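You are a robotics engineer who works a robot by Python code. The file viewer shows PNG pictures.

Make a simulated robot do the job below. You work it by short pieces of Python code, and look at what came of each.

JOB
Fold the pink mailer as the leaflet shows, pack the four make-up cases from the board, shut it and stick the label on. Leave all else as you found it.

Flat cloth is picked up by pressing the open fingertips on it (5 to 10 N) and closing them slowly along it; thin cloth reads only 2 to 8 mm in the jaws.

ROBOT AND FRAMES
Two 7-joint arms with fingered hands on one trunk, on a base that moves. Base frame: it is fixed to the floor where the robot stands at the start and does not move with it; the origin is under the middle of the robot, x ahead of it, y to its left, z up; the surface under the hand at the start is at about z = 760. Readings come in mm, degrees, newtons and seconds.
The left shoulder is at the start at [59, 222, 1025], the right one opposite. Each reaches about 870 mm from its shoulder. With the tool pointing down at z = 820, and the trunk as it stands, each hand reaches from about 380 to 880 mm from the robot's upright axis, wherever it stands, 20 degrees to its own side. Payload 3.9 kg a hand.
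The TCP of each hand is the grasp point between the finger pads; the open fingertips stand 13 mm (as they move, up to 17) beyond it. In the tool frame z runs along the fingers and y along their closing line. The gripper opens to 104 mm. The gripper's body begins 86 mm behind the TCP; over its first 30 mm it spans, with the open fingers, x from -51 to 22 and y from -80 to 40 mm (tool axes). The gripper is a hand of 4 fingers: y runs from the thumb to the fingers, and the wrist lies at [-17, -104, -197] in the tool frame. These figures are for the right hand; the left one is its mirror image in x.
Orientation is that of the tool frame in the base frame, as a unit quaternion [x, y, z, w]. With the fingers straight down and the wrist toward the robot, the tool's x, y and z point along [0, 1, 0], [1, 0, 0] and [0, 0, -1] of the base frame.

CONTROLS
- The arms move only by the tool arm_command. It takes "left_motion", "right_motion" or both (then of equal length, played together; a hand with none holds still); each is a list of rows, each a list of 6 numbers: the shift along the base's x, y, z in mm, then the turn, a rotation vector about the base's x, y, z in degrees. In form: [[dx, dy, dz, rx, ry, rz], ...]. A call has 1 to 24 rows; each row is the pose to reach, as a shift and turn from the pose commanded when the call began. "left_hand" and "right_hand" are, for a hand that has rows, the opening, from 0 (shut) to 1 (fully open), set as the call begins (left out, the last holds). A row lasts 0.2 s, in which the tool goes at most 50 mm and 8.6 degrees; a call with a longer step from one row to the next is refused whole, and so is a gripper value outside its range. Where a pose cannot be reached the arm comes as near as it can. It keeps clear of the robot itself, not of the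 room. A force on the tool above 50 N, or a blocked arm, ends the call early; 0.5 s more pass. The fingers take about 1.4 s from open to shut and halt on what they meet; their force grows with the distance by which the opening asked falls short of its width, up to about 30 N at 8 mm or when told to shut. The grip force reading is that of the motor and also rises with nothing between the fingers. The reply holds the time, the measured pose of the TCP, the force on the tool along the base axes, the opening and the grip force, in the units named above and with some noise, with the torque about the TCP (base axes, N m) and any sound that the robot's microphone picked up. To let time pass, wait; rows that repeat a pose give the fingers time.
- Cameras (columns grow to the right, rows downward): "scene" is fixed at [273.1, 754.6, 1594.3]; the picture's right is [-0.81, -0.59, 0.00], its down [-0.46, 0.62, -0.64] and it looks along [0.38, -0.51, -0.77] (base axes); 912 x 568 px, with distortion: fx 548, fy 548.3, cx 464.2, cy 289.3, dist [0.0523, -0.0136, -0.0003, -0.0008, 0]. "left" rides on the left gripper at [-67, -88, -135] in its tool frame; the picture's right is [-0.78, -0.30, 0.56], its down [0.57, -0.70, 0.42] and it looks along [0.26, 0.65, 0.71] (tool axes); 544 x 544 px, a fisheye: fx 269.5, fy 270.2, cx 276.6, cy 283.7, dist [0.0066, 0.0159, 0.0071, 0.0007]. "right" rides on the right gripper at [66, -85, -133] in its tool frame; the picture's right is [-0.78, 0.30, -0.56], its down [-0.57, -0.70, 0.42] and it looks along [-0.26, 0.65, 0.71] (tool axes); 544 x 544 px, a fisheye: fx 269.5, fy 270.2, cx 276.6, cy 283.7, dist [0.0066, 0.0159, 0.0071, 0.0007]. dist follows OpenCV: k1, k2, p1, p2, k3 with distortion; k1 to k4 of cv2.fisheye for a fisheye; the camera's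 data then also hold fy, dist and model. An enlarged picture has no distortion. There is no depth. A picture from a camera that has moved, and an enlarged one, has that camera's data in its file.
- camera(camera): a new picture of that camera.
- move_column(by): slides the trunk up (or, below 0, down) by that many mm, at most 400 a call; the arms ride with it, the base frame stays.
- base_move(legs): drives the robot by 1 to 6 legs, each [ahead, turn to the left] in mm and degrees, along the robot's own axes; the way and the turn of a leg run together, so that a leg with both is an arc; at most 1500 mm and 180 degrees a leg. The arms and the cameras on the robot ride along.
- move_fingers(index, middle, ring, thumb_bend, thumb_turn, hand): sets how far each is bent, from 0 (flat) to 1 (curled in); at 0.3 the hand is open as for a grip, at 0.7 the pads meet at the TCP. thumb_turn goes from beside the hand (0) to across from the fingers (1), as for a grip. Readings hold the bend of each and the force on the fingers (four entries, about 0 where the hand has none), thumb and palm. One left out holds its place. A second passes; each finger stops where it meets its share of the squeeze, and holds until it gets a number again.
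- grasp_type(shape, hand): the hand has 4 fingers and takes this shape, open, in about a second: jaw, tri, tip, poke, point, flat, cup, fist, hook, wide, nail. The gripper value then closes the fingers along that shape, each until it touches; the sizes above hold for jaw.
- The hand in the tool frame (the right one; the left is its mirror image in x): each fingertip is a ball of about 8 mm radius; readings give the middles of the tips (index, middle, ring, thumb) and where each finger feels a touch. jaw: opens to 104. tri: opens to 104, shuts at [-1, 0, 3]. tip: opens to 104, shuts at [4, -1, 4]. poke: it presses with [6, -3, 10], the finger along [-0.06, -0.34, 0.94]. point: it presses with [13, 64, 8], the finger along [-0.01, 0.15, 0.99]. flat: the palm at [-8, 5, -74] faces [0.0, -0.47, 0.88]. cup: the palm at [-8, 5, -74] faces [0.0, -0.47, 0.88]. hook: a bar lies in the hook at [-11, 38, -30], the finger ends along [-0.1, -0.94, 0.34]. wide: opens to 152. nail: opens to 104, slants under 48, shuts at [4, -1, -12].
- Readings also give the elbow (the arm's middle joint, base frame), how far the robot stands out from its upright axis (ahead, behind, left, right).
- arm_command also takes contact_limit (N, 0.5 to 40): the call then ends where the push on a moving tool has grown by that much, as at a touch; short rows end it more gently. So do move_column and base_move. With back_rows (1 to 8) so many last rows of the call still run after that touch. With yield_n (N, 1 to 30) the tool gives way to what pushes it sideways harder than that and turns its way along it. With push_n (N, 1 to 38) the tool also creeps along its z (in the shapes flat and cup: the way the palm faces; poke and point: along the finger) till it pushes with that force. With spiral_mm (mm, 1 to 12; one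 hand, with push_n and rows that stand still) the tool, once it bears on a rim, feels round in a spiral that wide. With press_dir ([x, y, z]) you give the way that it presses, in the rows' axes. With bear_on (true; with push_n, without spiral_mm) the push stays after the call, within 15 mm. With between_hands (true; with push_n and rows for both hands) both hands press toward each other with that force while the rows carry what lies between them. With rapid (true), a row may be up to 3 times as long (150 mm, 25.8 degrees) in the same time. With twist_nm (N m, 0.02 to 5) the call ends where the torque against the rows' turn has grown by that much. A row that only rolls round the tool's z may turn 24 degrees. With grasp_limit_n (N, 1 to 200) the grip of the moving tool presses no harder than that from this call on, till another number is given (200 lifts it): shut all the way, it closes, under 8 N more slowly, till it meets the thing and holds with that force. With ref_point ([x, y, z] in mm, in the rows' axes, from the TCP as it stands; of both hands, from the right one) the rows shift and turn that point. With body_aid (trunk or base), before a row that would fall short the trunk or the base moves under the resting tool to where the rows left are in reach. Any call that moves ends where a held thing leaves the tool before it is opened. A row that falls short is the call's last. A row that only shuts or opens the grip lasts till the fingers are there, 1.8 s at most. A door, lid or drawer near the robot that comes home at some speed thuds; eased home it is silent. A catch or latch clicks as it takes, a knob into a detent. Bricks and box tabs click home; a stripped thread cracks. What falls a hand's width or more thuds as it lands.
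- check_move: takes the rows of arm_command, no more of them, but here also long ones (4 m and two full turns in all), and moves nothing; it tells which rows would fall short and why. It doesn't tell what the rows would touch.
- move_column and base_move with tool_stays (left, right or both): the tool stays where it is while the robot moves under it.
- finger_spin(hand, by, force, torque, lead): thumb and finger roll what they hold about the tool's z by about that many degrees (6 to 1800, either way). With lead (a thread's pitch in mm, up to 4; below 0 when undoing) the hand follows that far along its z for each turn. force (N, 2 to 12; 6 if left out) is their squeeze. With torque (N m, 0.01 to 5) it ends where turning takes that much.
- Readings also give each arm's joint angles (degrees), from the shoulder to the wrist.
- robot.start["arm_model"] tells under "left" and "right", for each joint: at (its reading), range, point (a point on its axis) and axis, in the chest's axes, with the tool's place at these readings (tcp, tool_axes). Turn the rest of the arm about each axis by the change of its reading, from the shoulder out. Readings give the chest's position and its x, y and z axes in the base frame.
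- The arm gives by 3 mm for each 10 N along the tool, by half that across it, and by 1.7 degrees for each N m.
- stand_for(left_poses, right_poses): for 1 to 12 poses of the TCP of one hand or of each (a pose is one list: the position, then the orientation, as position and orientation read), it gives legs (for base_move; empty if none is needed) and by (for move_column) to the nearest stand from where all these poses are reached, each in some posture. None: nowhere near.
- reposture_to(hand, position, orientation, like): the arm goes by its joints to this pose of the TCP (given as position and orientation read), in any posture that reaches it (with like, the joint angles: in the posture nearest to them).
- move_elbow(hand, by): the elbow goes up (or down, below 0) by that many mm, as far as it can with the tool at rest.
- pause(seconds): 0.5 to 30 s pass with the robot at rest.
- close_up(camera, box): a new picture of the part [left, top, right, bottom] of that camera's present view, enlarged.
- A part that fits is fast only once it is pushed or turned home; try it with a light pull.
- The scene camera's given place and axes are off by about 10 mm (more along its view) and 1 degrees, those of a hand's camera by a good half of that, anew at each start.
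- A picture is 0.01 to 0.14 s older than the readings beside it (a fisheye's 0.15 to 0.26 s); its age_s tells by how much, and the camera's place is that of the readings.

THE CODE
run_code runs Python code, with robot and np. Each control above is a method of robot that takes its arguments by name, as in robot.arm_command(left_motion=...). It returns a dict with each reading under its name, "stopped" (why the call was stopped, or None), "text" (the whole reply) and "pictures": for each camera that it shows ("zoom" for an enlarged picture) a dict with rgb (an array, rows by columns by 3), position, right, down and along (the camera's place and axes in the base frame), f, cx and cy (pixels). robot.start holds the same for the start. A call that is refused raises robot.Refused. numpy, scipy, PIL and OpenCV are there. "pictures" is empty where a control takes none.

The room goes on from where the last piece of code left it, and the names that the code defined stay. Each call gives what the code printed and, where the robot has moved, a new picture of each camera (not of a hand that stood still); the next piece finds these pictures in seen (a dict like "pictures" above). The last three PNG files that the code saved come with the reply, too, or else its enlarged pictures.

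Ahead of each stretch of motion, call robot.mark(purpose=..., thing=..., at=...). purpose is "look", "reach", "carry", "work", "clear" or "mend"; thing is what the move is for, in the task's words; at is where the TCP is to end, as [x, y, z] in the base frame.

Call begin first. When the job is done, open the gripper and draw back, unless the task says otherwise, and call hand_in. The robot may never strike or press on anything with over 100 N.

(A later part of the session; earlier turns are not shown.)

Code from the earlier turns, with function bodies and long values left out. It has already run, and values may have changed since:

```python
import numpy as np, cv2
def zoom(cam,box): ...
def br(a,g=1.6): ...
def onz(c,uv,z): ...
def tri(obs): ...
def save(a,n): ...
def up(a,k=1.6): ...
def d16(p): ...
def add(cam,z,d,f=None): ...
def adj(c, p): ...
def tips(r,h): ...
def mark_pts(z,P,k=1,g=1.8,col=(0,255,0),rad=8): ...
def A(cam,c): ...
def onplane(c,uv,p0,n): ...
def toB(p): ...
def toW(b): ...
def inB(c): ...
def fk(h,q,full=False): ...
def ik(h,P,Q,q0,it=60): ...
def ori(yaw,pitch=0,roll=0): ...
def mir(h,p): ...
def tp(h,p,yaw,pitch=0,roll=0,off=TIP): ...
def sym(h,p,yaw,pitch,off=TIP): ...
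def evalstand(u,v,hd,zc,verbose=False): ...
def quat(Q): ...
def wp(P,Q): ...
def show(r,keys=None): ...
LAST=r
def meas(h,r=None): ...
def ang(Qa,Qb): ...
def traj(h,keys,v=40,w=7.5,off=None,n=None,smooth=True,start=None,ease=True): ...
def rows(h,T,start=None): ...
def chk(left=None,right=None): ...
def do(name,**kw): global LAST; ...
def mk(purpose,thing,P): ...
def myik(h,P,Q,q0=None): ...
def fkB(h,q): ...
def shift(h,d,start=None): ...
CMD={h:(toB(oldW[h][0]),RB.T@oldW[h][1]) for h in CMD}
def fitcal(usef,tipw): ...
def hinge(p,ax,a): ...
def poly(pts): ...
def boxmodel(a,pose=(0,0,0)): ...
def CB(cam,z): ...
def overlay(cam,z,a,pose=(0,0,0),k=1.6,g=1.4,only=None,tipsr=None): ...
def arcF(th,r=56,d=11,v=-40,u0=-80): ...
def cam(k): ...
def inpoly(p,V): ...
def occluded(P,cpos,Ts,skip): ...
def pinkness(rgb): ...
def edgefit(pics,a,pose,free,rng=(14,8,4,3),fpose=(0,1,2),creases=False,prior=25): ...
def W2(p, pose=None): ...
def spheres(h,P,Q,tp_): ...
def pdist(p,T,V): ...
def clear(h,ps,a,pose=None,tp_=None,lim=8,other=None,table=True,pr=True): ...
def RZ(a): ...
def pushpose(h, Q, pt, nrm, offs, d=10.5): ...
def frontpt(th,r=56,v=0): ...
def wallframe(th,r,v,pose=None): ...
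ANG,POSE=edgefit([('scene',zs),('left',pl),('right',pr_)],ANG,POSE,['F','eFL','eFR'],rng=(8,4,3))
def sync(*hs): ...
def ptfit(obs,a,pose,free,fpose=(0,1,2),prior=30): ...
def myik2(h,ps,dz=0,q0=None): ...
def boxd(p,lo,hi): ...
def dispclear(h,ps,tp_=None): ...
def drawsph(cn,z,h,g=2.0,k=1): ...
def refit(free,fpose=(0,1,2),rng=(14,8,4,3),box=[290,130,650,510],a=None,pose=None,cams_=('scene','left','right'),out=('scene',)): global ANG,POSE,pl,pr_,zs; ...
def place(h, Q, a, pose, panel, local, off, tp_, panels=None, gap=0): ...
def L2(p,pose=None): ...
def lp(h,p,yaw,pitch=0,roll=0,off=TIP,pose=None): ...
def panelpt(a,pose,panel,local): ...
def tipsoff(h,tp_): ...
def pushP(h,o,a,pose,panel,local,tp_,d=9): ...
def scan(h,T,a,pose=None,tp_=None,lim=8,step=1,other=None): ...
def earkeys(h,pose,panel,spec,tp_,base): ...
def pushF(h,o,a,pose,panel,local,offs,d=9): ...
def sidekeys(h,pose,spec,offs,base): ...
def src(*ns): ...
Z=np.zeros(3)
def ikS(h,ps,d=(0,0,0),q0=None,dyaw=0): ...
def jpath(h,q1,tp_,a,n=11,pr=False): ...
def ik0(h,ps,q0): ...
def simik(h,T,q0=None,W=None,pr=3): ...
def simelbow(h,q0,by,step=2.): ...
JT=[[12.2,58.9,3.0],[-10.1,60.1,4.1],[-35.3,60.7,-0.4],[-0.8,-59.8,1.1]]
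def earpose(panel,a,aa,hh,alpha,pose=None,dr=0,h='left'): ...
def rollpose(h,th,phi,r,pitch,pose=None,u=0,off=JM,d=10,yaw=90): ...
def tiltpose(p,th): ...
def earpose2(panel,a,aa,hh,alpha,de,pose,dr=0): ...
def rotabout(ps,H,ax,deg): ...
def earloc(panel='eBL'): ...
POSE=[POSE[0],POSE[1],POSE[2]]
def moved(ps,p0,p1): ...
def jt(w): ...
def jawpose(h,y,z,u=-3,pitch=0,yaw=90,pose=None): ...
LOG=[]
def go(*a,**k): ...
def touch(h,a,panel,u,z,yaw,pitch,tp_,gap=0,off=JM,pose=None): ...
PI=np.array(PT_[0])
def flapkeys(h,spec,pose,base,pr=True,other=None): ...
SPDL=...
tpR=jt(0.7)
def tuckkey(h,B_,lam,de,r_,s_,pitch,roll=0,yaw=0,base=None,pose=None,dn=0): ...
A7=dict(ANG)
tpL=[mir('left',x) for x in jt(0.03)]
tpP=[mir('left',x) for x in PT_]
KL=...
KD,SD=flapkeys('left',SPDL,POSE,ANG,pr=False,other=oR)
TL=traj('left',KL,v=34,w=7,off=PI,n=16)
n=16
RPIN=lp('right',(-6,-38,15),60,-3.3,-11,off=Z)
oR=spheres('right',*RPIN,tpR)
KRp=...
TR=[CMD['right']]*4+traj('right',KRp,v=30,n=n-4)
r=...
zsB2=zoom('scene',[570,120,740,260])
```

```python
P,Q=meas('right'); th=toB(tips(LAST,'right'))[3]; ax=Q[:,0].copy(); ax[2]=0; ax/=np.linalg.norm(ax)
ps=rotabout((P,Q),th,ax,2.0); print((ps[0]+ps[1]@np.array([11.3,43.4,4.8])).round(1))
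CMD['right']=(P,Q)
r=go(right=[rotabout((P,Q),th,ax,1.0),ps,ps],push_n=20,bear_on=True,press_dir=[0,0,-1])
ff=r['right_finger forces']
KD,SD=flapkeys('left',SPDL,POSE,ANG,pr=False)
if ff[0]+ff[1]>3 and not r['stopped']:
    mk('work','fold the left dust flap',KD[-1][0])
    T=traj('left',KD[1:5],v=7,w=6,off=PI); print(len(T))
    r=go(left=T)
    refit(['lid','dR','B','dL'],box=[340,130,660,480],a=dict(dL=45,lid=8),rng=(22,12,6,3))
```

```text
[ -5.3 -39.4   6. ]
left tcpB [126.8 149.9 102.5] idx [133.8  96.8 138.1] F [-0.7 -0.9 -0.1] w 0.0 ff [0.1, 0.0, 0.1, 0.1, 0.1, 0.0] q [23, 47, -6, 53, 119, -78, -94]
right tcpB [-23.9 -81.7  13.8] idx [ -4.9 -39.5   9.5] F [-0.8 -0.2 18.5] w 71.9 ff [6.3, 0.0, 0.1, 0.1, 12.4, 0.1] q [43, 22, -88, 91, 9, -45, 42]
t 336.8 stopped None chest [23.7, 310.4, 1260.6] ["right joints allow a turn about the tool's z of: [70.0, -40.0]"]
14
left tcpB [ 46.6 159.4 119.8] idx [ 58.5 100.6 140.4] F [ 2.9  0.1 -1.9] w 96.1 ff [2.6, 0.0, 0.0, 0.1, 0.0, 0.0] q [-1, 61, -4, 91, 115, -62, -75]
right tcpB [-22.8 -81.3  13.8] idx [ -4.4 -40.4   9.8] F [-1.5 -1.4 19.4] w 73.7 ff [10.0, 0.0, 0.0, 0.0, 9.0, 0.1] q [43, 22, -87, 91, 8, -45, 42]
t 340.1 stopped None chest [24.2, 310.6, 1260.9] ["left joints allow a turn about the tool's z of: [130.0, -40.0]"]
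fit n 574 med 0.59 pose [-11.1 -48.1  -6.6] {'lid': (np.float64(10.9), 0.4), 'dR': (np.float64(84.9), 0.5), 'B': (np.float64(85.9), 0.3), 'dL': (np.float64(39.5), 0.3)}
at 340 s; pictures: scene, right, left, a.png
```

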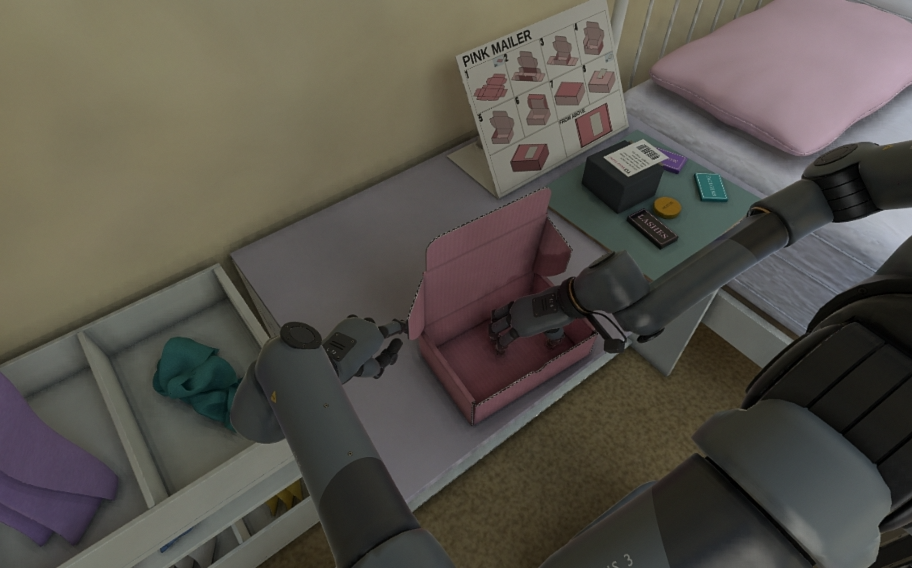

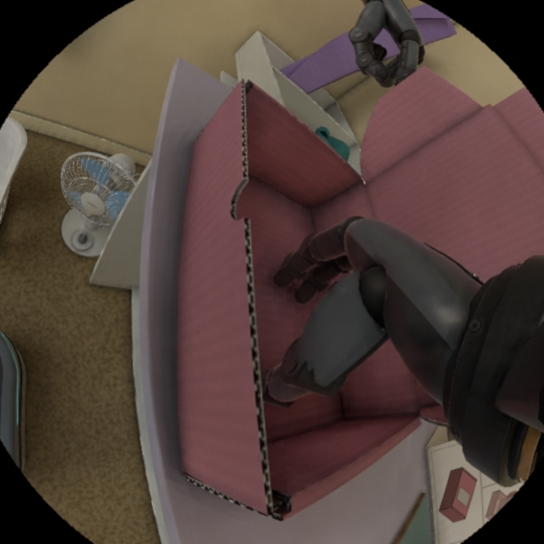

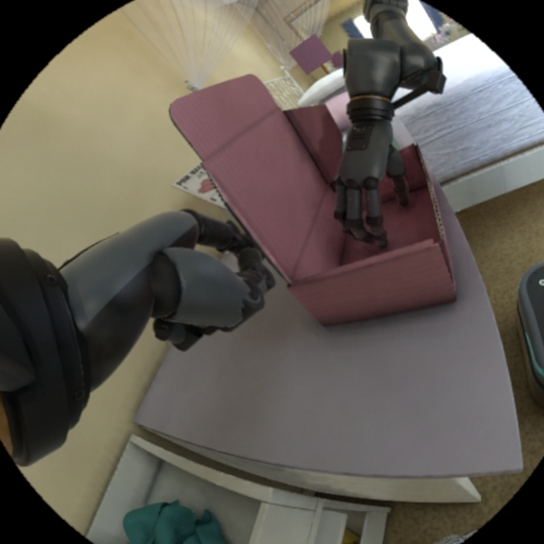

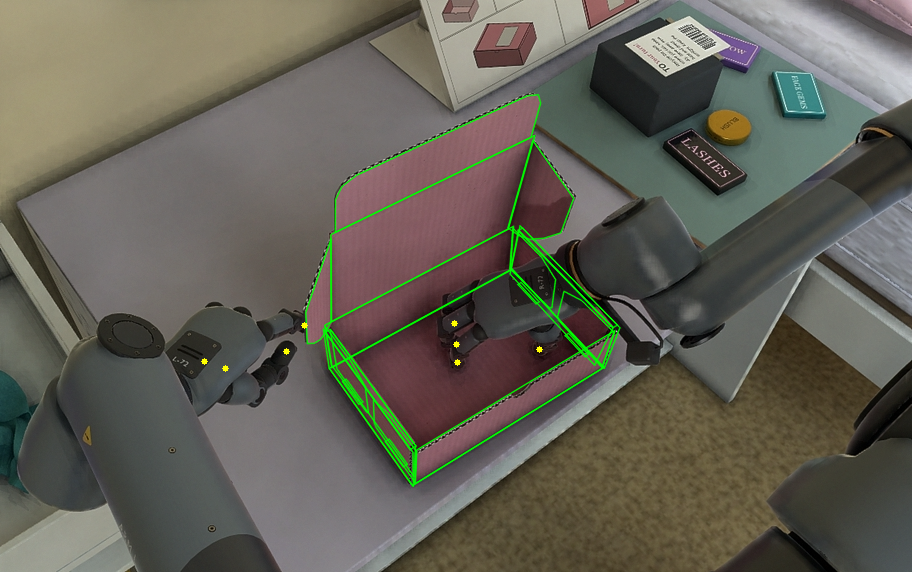

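```python
KD,SD=flapkeys('left',SPDL,POSE,ANG,pr=False)
T=traj('left',KD[5:],v=9,w=6,off=PI); print(len(T))
r=go(left=T)
refit(['lid','dR','B','dL'],box=[340,130,660,480],a=dict(dL=162,lid=-4,B=84),rng=(16,10,6,3),out=('scene','right'))
```

```text
14
left tcpB [ 39.5  67.2 152.8] idx [ 72.8  10.8 154.2] F [-1.4  1.8  0.2] w 0.0 ff [1.6, 0.0, 0.0, 0.1, 0.1, 0.0] q [5, 72, -24, 120, 71, -47, -8]
right tcpB [-22.7 -81.7  13.4] idx [ -4.8 -40.6   9.1] F [-0.7  0.4 19.9] w 70.5 ff [9.7, 0.0, 0.1, 0.0, 10.1, 0.1] q [43, 22, -87, 91, 8, -44, 42]
t 343.5 stopped None chest [23.2, 311.2, 1261.6] ["left joints allow a turn about the tool's z of: [180.0, -110.0]"]
fit n 527 med 0.77 pose [-10.5 -47.8  -6.6] {'lid': (np.float64(-2.3), 0.5), 'dR': (np.float64(84.8), 0.4), 'B': (np.float64(83.1), 0.4), 'dL': (np.float64(166.6), 0.5)}
at 343 s; pictures: scene, left, a.png, b.png
```

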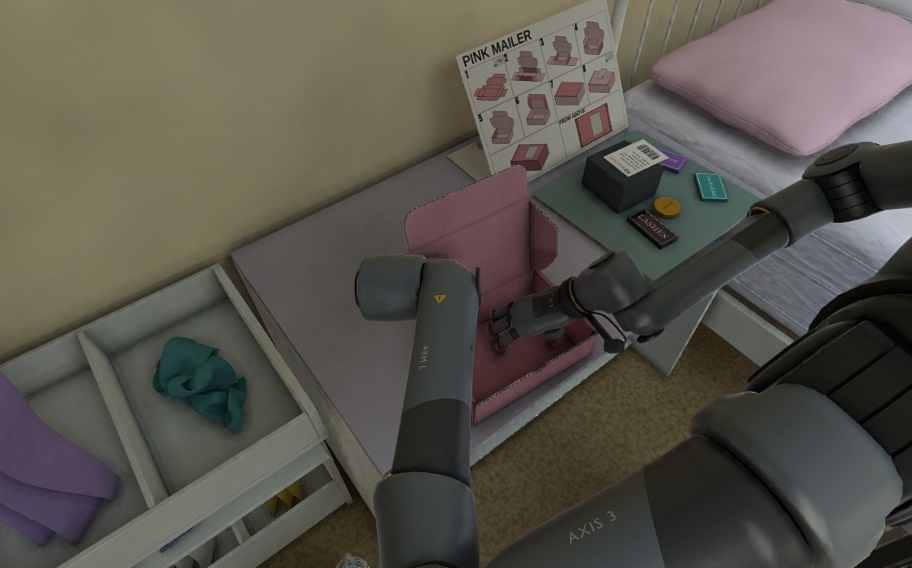

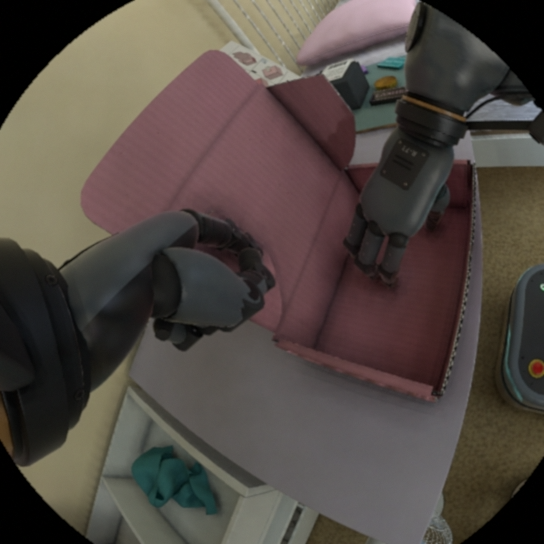

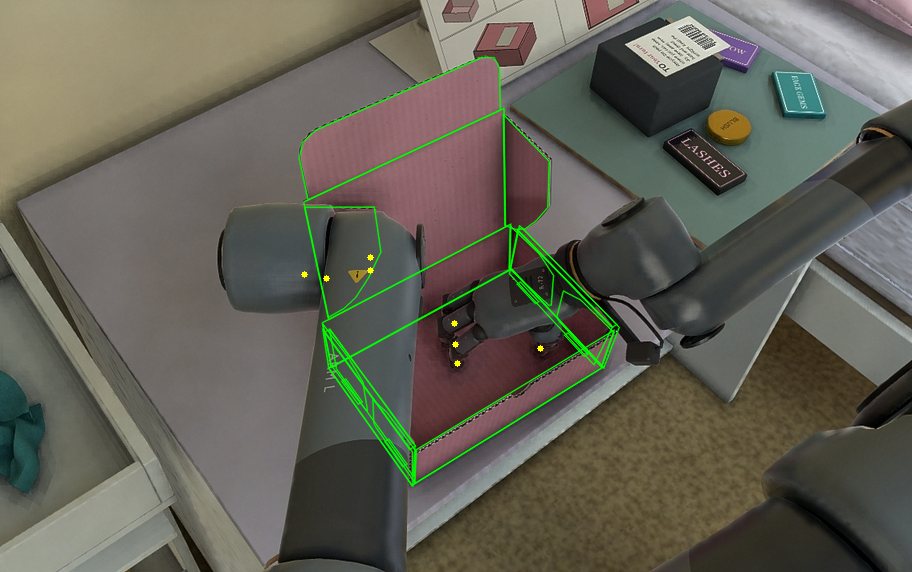

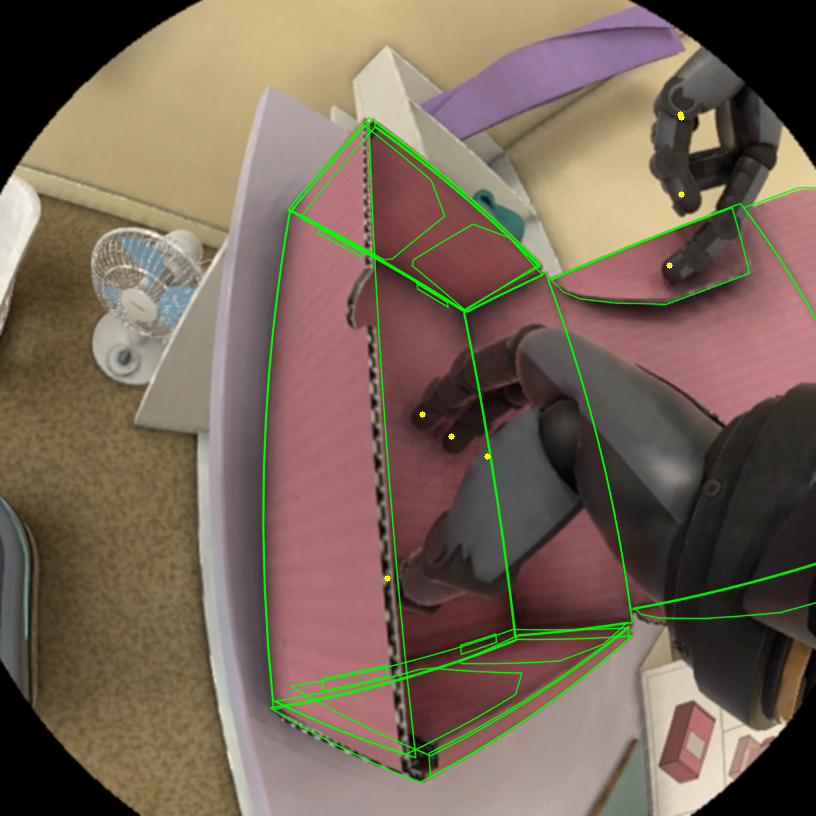

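```python
SPR=[(135,84,-2,75,51,45,-2,0),(108,84.5,0,73,51,46,-5,1),(86,84.5,0,72,51,44,-7,5)]
KR_,SR_=flapkeys('left',SPR,POSE,ANG,pr=True)
A7=dict(ANG); A7.update(dL=85,B=84,lid=0)
Kup=[lp('left',(48,165,215),-28,-10,0,off=PI),lp('left',(62,178,268),-12,-10,0,off=Z)]
T=traj('left',KR_,v=16,w=7,off=PI,ease=False); T+=traj('left',Kup,v=30,w=7,off=PI,start=T[-1],ease=False); print(len(T))
scan('left',T[5:],A7,tp_=tpP,lim=8); clear('left',T[-1],A7,tp_=[mir('left',x) for x in JT],lim=30)
simik('left',T)
mk('clear','left dust flap',T[-1][0])
r=go(left=T)
if not r['stopped']:
    r=do('grasp_type',shape='jaw',hand='left'); show(r)
refit(['lid','dR','B','dL'],box=[340,130,660,480],a=A7,rng=(14,8,4,3),out=('scene','left'))
```

```text
135 itip [ 55.8  83.2 152.8]   itip-dL:-0 idp-dL:5
108 itip [ 42.5 106.7 150.3]   itip-dL:1 idp-dL:5
86 itip [ 44.3 131.  149.1]   itip-dL:5
11
   
    2 [-7, 78, -14, 120, 86, -40, -25] e0
    5 [-21, 82, 0, 120, 92, -33, -26] e0
    8 [-32, 82, 13, 129, 67, -32, 12] e0
    10 [-12, 83, -2, 129, 52, -42, 34] e0
left tcpB [ 72.2 121.9 265.8] idx [126.3  90.3 277. ] F [ 0.6 -0.4 -1.3] w 96.1 ff [0.1, 0.1, 0.1, 0.0, 0.0, 0.0] q [-13, 88, -3, 129, 52, -38, 38]
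right tcpB [-22.7 -81.7  13.4] idx [ -4.9 -40.6   9.1] F [-2.3 -0.3 19.8] w 70.5 ff [9.2, 0.0, 0.0, 0.0, 10.4, 0.1] q [43, 22, -87, 91, 9, -45, 42]
t 347.0 stopped None chest [23.0, 310.7, 1258.3] ["left joints allow a turn about the tool's z of: [200.0, -130.0]"]
left tcpB [ 72.  122.1 265.7] idx [120.1  92.7 270.9] F [-0.7 -0.5  0.1] w 96.1 ff [0.1, 0.0, 0.0, 0.0, 0.1, 0.1] q [-13, 88, -3, 129, 52, -38, 38]
right tcpB [-22.7 -81.7  13.4] idx [ -4.8 -40.6   9.1] F [-0.1 -0.  20.7] w 70.5 ff [9.4, 0.0, 0.0, 0.1, 10.5, 0.1] q [43, 22, -87, 91, 9, -45, 42]
t 347.9 stopped None chest [22.9, 310.9, 1258.4] []
fit n 494 med 0.52 pose [-10.7 -48.   -6.6] {'lid': (np.float64(0.9), 0.4), 'dR': (np.float64(84.8), 0.4), 'B': (np.float64(83.0), 0.3), 'dL': (np.float64(84.2), 0.3)}
at 348 s; pictures: scene, left, a.png, b.png
```

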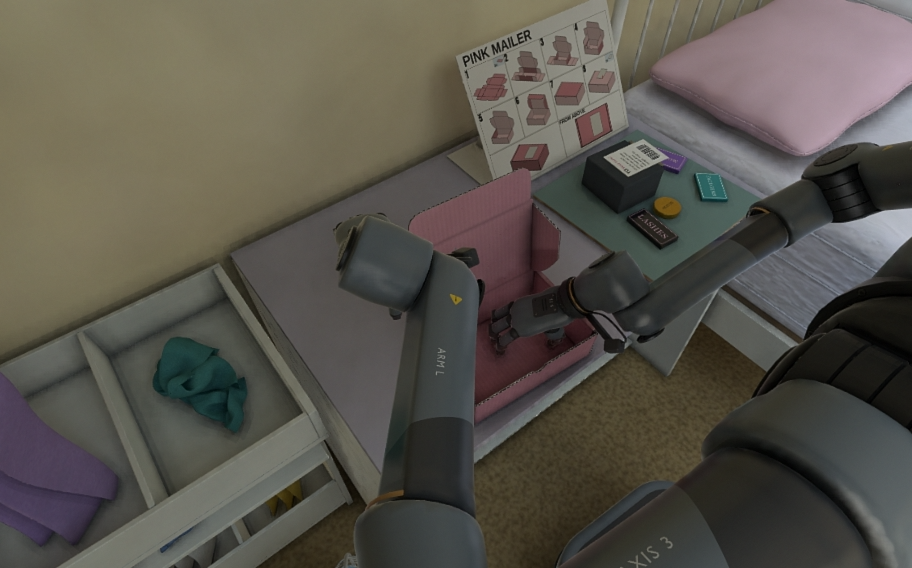

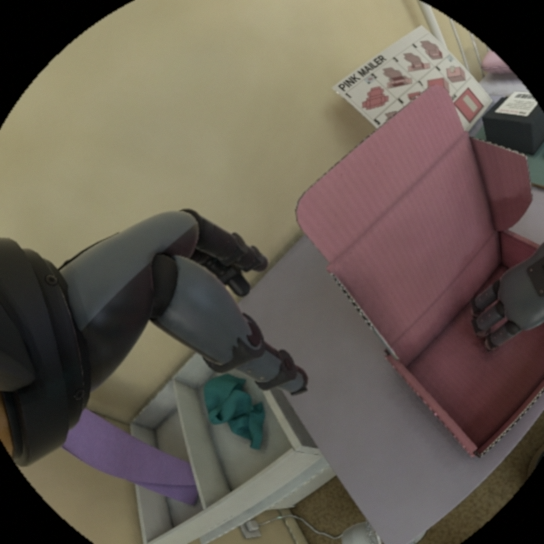

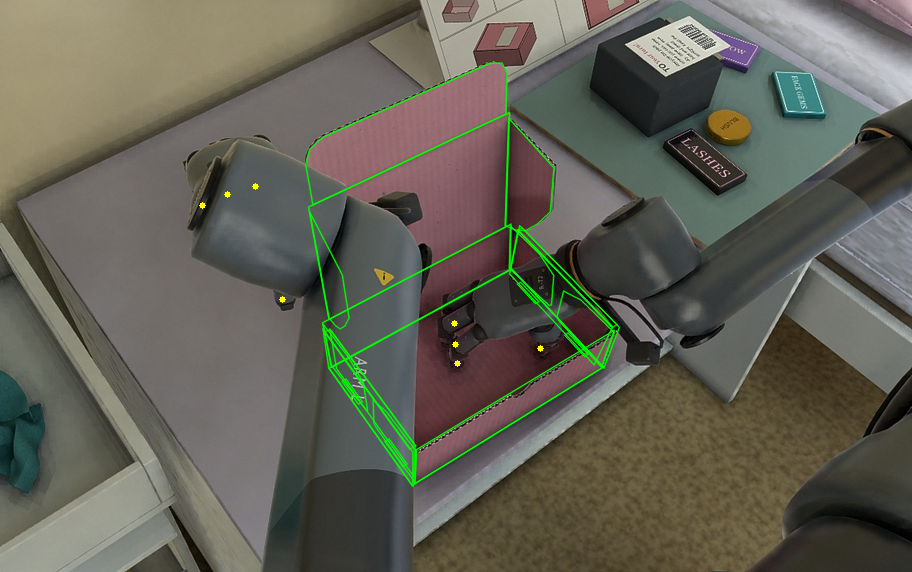

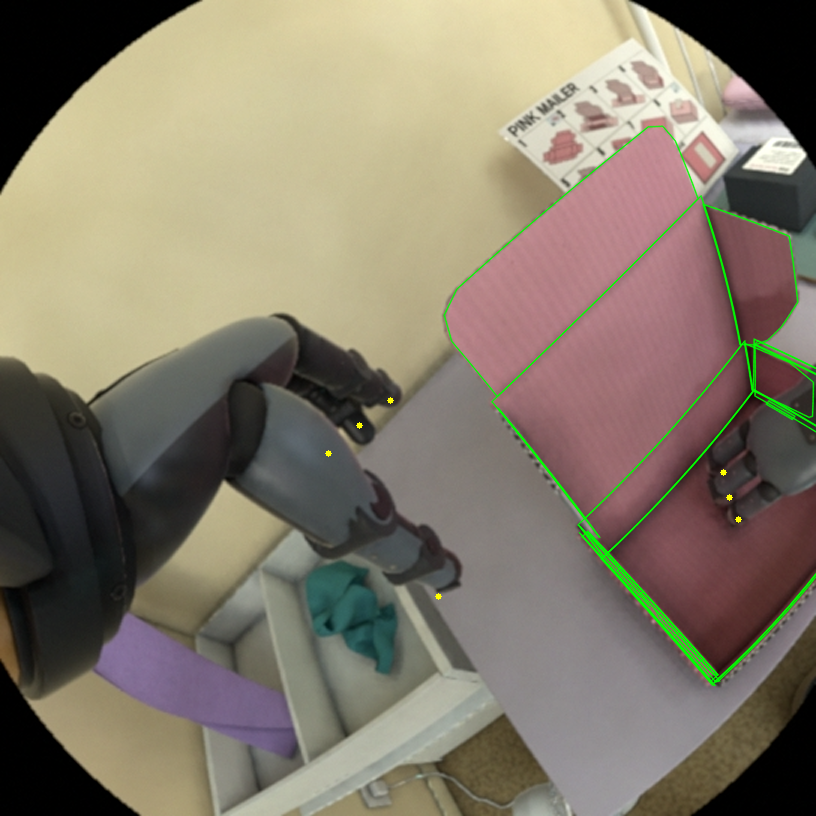

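```python
oR=spheres('right',*meas('right'),LAST['right_fingertips'])
G0,a0=tuckkey('left',83.5,0.5,0,27,68,-6,base=ANG)
Kin=[lp('left',(95,135,262),-4,-8,0,off=Z),G0]
Tin=traj('left',Kin,v=25,w=7); print(len(Tin),L2(G0[0]))
scan('left',Tin,ANG,tp_=[mir('left',x) for x in jt(0.6)],lim=12)
SPT=[(85,2,3,-16),(85.5,4,12,-30),(85.5,5,26,-45),(85.5,5,50,-62),(85.5,4,78,-74),(85,3,105,-80)]
KT=[];ST=[]
for B_,lam,de,pi in SPT:
    ps,a=tuckkey('left',B_,lam,de,27,68,pi,base=ANG); KT.append(ps); ST.append(a); print(de,L2(ps[0]),end=''); clear('left',ps,a,tp_=tpL,lim=14,other=oR)
TT=traj('left',KT,v=8,w=5,start=G0); print(len(TT))
qs=simik('left',Tin+TT,pr=2); chk(Tin+TT)
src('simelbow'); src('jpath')
```

```text
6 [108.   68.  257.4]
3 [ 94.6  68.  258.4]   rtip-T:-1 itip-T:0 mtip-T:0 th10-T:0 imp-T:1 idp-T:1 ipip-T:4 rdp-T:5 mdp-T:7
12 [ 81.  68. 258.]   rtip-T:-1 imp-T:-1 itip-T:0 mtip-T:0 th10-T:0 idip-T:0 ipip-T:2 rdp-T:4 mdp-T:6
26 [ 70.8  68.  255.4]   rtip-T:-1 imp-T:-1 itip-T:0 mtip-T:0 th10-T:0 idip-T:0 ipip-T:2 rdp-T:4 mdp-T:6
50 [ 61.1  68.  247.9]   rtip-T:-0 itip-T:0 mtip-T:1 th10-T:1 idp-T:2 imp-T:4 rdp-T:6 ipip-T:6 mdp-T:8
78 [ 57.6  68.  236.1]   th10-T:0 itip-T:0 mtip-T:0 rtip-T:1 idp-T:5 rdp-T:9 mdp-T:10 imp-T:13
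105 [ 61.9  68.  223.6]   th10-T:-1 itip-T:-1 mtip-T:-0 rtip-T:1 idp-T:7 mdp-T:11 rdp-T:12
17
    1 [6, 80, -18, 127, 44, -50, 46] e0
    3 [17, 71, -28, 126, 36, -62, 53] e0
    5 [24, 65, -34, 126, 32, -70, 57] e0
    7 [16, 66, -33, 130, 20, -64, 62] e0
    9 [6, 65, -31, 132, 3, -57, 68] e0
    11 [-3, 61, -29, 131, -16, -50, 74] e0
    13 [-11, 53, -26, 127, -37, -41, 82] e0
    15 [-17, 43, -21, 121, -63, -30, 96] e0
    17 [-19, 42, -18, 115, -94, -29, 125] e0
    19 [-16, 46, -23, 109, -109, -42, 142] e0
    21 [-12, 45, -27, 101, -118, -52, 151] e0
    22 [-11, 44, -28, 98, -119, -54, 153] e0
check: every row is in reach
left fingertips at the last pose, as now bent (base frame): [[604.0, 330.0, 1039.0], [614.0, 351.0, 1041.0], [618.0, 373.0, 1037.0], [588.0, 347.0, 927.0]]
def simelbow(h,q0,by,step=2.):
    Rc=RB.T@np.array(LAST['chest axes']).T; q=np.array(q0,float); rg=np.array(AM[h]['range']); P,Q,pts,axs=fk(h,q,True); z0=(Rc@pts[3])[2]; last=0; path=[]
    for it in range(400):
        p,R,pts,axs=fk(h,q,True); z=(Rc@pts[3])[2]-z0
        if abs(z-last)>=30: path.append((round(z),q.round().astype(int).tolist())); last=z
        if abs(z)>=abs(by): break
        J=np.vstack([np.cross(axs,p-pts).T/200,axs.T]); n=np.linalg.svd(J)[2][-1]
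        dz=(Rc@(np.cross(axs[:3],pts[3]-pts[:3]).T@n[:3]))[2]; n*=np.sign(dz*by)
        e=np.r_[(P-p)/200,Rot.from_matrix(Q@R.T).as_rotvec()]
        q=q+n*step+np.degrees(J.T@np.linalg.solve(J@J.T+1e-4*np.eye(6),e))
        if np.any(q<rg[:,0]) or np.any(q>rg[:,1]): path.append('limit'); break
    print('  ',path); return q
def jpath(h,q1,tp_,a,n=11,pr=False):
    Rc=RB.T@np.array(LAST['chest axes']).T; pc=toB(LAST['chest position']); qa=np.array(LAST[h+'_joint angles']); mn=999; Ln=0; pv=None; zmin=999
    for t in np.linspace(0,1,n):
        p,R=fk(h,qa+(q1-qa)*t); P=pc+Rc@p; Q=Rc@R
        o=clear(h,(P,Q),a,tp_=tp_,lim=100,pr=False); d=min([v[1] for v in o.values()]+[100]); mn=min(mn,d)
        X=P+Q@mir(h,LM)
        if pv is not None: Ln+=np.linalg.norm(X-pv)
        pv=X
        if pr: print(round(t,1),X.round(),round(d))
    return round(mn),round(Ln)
at 348 s; pictures: scene
```

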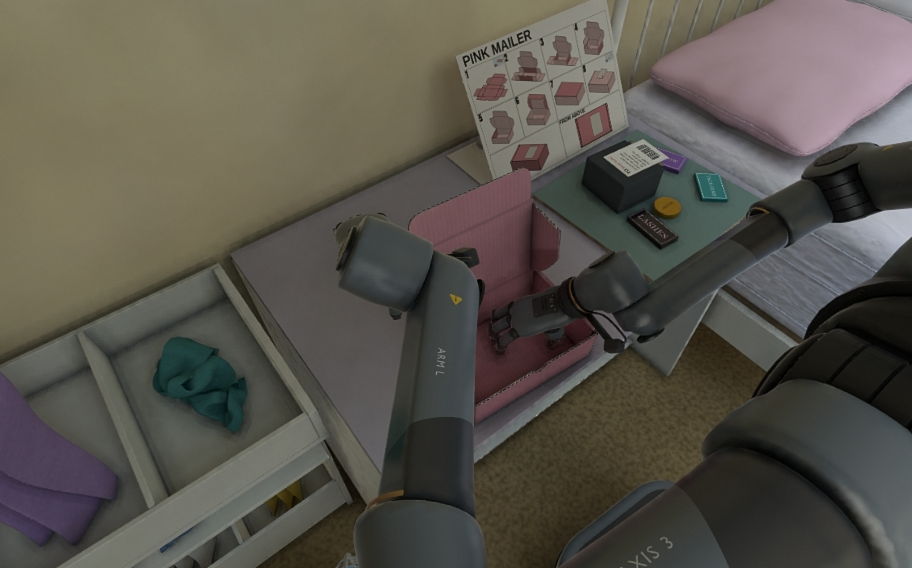

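```python
mk('reach','tuck of the lid',G0[0])
r=go(left=Tin,left_hand=0.5)
if not r['stopped']:
    r=go(left=[G0],left_hand=0.0,grasp_limit_n=14); print(r['left_fingertips'],r.get('left_touch'))
if not r['stopped'] and r['left_finger forces'][4]>4:
    mk('work','fold the tuck',KT[-1][0])
    TT=traj('left',KT[:3],v=8,w=4.5); print(len(TT))
    r=go(left=TT); print(r['left_fingertips'],r.get('left_touch'),r['left_ft_torque'])
refit(['lid','B','T'],box=[340,130,660,480],a=dict(T=25,lid=5),rng=(22,12,6,3),out=('scene','left'))
```

```text
left tcpB [106.1   7.9 256.3] idx [138.4  -6.3 255.8] F [0.4 0.3 0.1] w 51.3 ff [0.0, 0.0, 0.0, 0.0, 0.1, 0.1] q [24, 65, -34, 125, 31, -70, 58]
right tcpB [-22.7 -81.7  13.4] idx [ -4.9 -40.6   9.1] F [-0.8  0.1 20.3] w 70.5 ff [9.9, 0.0, 0.0, 0.0, 9.6, 0.0] q [43, 22, -87, 91, 9, -45, 42]
t 350.4 stopped None chest [22.9, 310.7, 1258.4] ["left joints allow a turn about the tool's z of: [220.0, -60.0]"]
left tcpB [105.2   7.5 257. ] idx [108.4   0.3 252.9] F [-0.3 -0.3 -0.1] w 0.0 ff [7.7, 2.4, 2.3, 0.0, 12.4, 0.0] q [24, 65, -34, 126, 32, -70, 57]
right tcpB [-22.7 -81.6  13.4] idx [ -4.9 -40.5   9.1] F [-1.3 -0.7 19.9] w 70.5 ff [9.9, 0.1, 0.1, 0.0, 10.2, 0.0] q [43, 22, -87, 91, 9, -45, 42]
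t 353.3 stopped None chest [23.0, 310.8, 1258.4] ["left joints allow a turn about the tool's z of: [220.0, -60.0]"]
[[-6.8, 3.6, 4.5], [10.8, 4.5, 5.2], [30.1, 5.4, 0.5], [0.3, -11.3, 2.4]] [[-6.9, -2.1, 2.2], [11.4, -1.6, 1.8], [30.7, -0.4, -1.0], [-0.3, -4.5, 4.5]]
10
left tcpB [ 67.1  11.4 255.9] idx [ 72.    4.  255.2] F [-2.5 -1.2  1.7] w 0.0 ff [12.2, 1.6, 2.7, 0.1, 16.8, 0.0] q [-13, 51, -25, 126, -44, -38, 85]
right tcpB [-22.3 -81.4  13.8] idx [ -4.3 -40.3   9.4] F [-1.6  0.9 19.9] w 70.4 ff [9.2, 0.1, 0.0, 0.0, 10.6, 0.1] q [43, 22, -87, 91, 9, -45, 42]
t 355.6 stopped None chest [24.2, 310.5, 1261.1] ["left joints allow a turn about the tool's z of: [330.0, -100.0]"]
[[-6.8, 3.6, 4.5], [10.8, 4.5, 5.2], [30.1, 5.4, 0.5], [-0.4, -11.7, 2.8]] [[-7.9, 5.2, -18.6], [11.0, -2.2, 1.7], [29.6, -0.7, -1.9], [0.4, -6.2, 5.0]] [0.11, 0.3, 0.01]
fit n 424 med 0.68 pose [-10.5 -48.   -6.6] {'lid': (np.float64(6.4), 0.7), 'B': (np.float64(84.8), 0.4), 'T': (np.float64(27.9), 0.6)}
at 356 s; pictures: scene, left, a.png, b.png
```

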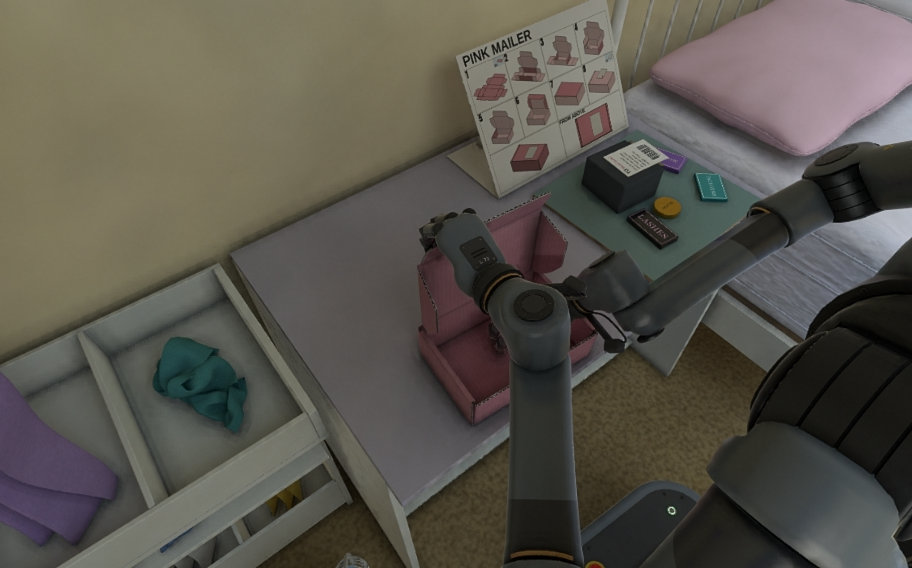

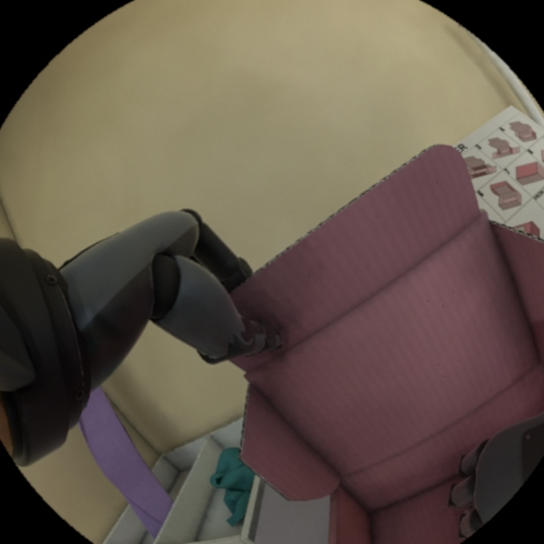

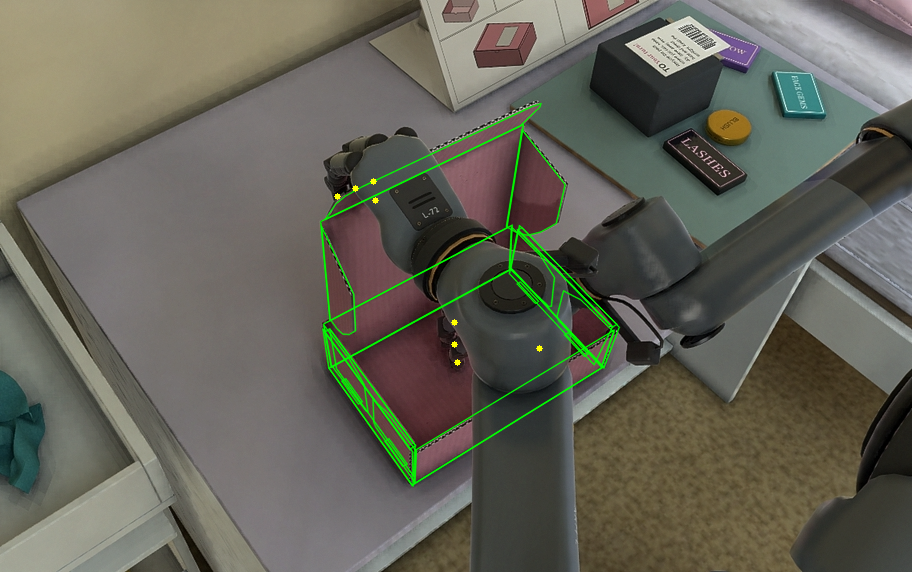

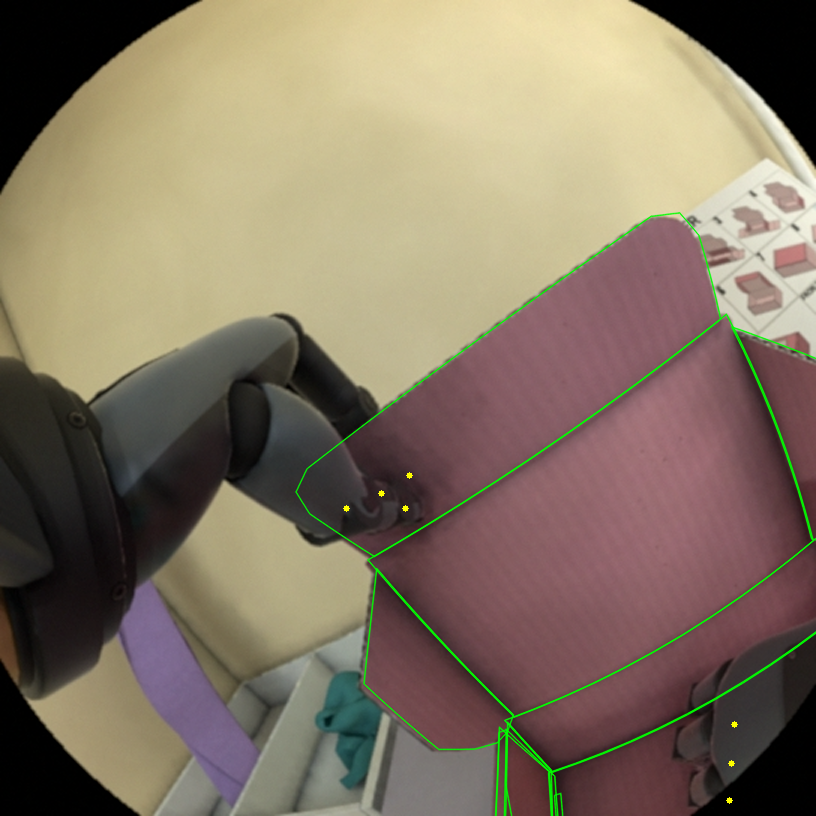

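```python
SPT2=[(85.5,5,48,-61),(85.5,4,74,-72),(85,3,100,-78)]
KT2=[tuckkey('left',B_,lam,de,27,68,pi,base=ANG)[0] for B_,lam,de,pi in SPT2]
TT=traj('left',KT2,v=6,w=4.5); print(len(TT)); simik('left',TT,pr=4)
r=go(left=TT); print(r['left_fingertips'],r.get('left_touch'),r['left_ft_torque'])
refit(['lid','B','T'],box=[340,130,660,480],a=dict(T=103,lid=3),rng=(22,12,6,3),out=('scene','left'))
```

```text
10
    3 [-20, 41, -18, 116, -90, -28, 121] e0
    7 [-14, 46, -25, 105, -114, -47, 147] e0
    9 [-12, 45, -27, 100, -118, -52, 151] e0
left tcpB [ 59.7  12.1 231.3] idx [ 63.8   4.3 235.2] F [-1.  2. 10.] w 0.0 ff [11.9, 4.1, 4.7, 0.0, 10.6, 0.1] q [-12, 44, -26, 100, -119, -52, 151]
right tcpB [-22.5 -81.5  13.8] idx [ -4.5 -40.4   9.4] F [ 0.8 -0.8 18.9] w 69.9 ff [9.2, 0.1, 0.1, 0.0, 9.6, 0.0] q [43, 22, -87, 91, 9, -45, 42]
t 358.0 stopped None chest [23.3, 311.9, 1260.0] ["left joints allow a turn about the tool's z of: [280.0, -120.0]"]
[[-7.3, 4.8, 4.2], [11.2, 5.2, 4.1], [29.6, 5.1, 1.0], [-0.9, -9.1, 2.2]] [[-6.6, -0.4, 4.9], [11.1, 0.7, 4.0], [30.4, -1.2, 1.0], [-0.5, -2.9, 2.1]] [0.07, -0.11, 0.06]
fit n 411 med 0.8 pose [ -9.8 -48.2  -6.7] {'lid': (np.float64(4.5), 0.6), 'B': (np.float64(84.1), 0.4), 'T': (np.float64(88.2), 0.3)}
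at 358 s; pictures: scene, left, a.png, b.png
```

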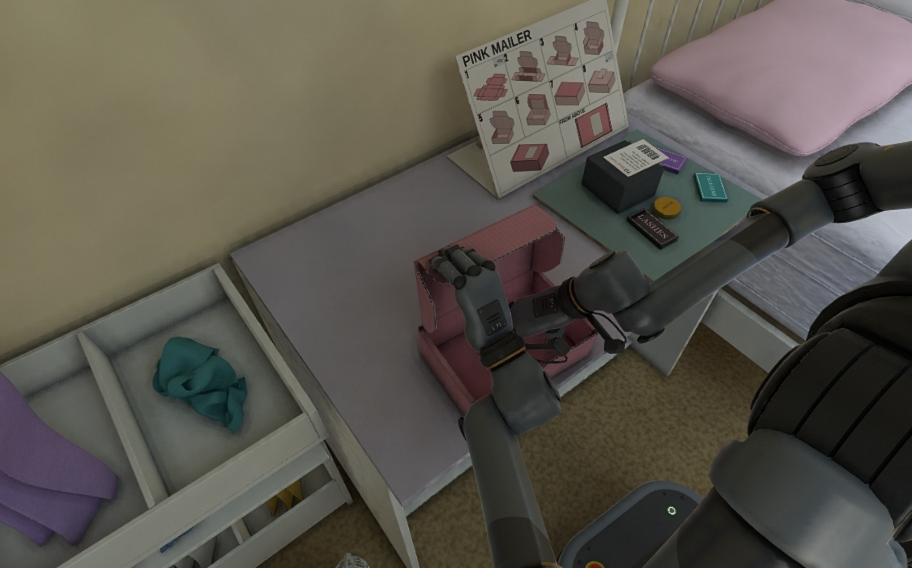

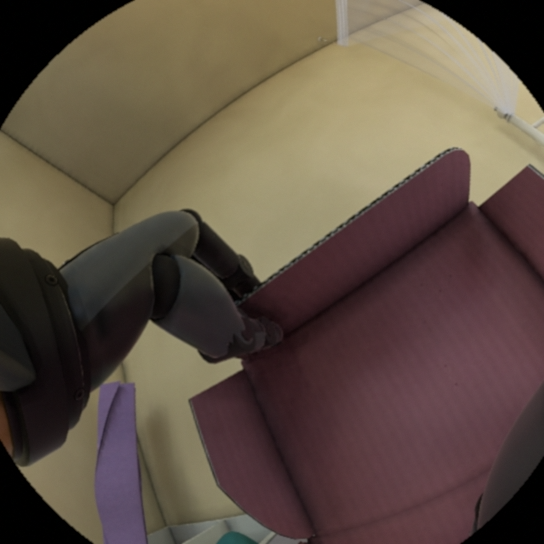

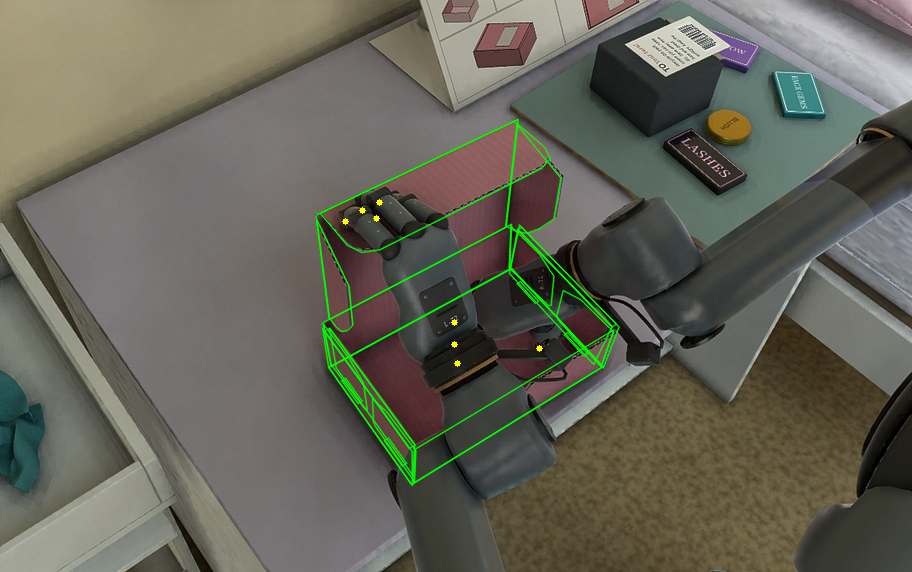

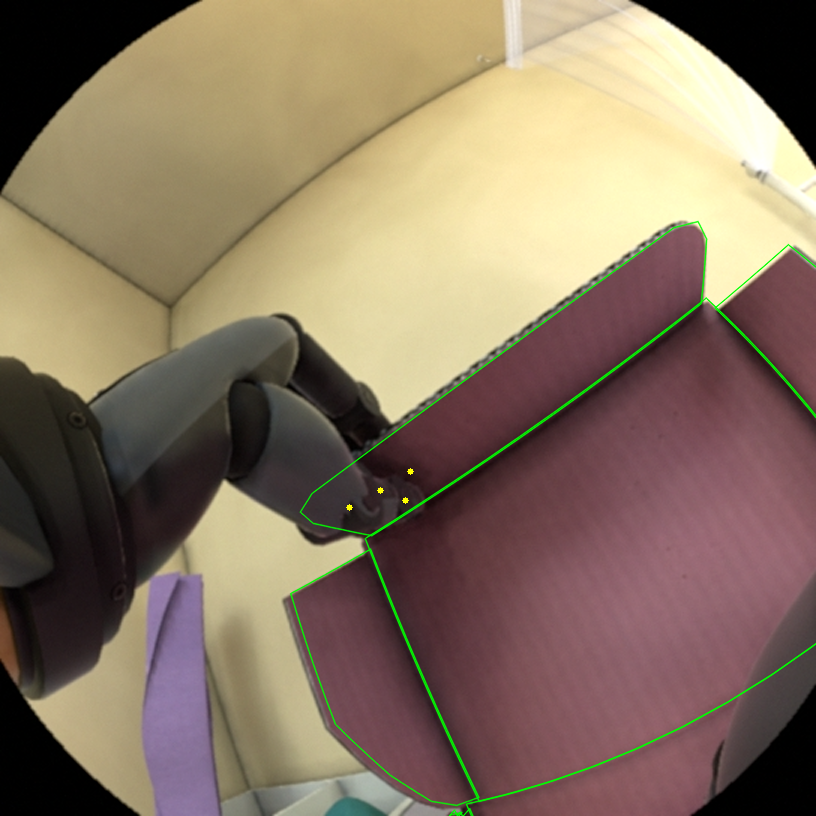

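```python
sync('left')
A8=dict(ANG); A8.update(T=46,lid=1,B=84)
K1=[tuckkey('left',84.5,3,68,29,68,-68,base=ANG)[0],tuckkey('left',84,1.5,46,36,70,-54,base=ANG)[0]]
K2=[lp('left',(28,115,292),-6,-42,0,off=Z),lp('left',(15,200,285),-18,-28,0,off=Z),lp('left',(25,265,245),-30,-16,0,off=Z)]
T=traj('left',K1,v=10,w=6,ease=False); T+=traj('left',K2,v=30,w=6,start=T[-1]); print(len(T))
scan('left',T[4:],A8,tp_=[mir('left',x) for x in jt(0.5)],lim=10)
simik('left',T)
mk('clear','tuck of the lid',T[-1][0])
r=go(left=T,left_hand=0.5)
refit(['lid','B','T','dL','dR'],box=[340,130,660,480],a=A8,rng=(20,12,6,3),out=('scene','right'))
```

```text
15
    2 [-18, 42, -19, 112, -100, -32, 133] e0
    5 [-20, 43, -18, 124, -60, -26, 93] e0
    8 [-36, 70, 2, 132, -28, -19, 89] e0
    11 [-55, 87, 24, 119, -14, 7, 91] e0
    14 [-47, 101, 11, 102, -6, 24, 85] e0
left tcpB [ 44.6 211.1 240.7] idx [ 66.  182.8 245.9] F [0.6 0.  0.3] w 52.8 ff [0.1, 0.0, 0.0, 0.0, 0.1, 0.0] q [-43, 100, 8, 101, -8, 24, 87]
right tcpB [-22.1 -81.2  13.8] idx [ -4.3 -40.    9.5] F [ 0.2 -0.5 19.9] w 70.3 ff [9.2, 0.0, 0.0, 0.0, 10.5, 0.0] q [43, 22, -88, 91, 9, -44, 42]
t 361.6 stopped None chest [23.9, 311.7, 1260.9] ["left joints allow a turn about the tool's z of: [310.0, -20.0]"]
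fit n 532 med 1.14 pose [-10.3 -48.1  -6.8] {'lid': (np.float64(-15.9), 0.6), 'B': (np.float64(93.6), 0.4), 'T': (np.float64(57.5), 0.4), 'dL': (np.float64(83.4), 0.4), 'dR': (np.float64(85.5), 0.7)}
at 362 s; pictures: scene, left, a.png, b.png
```

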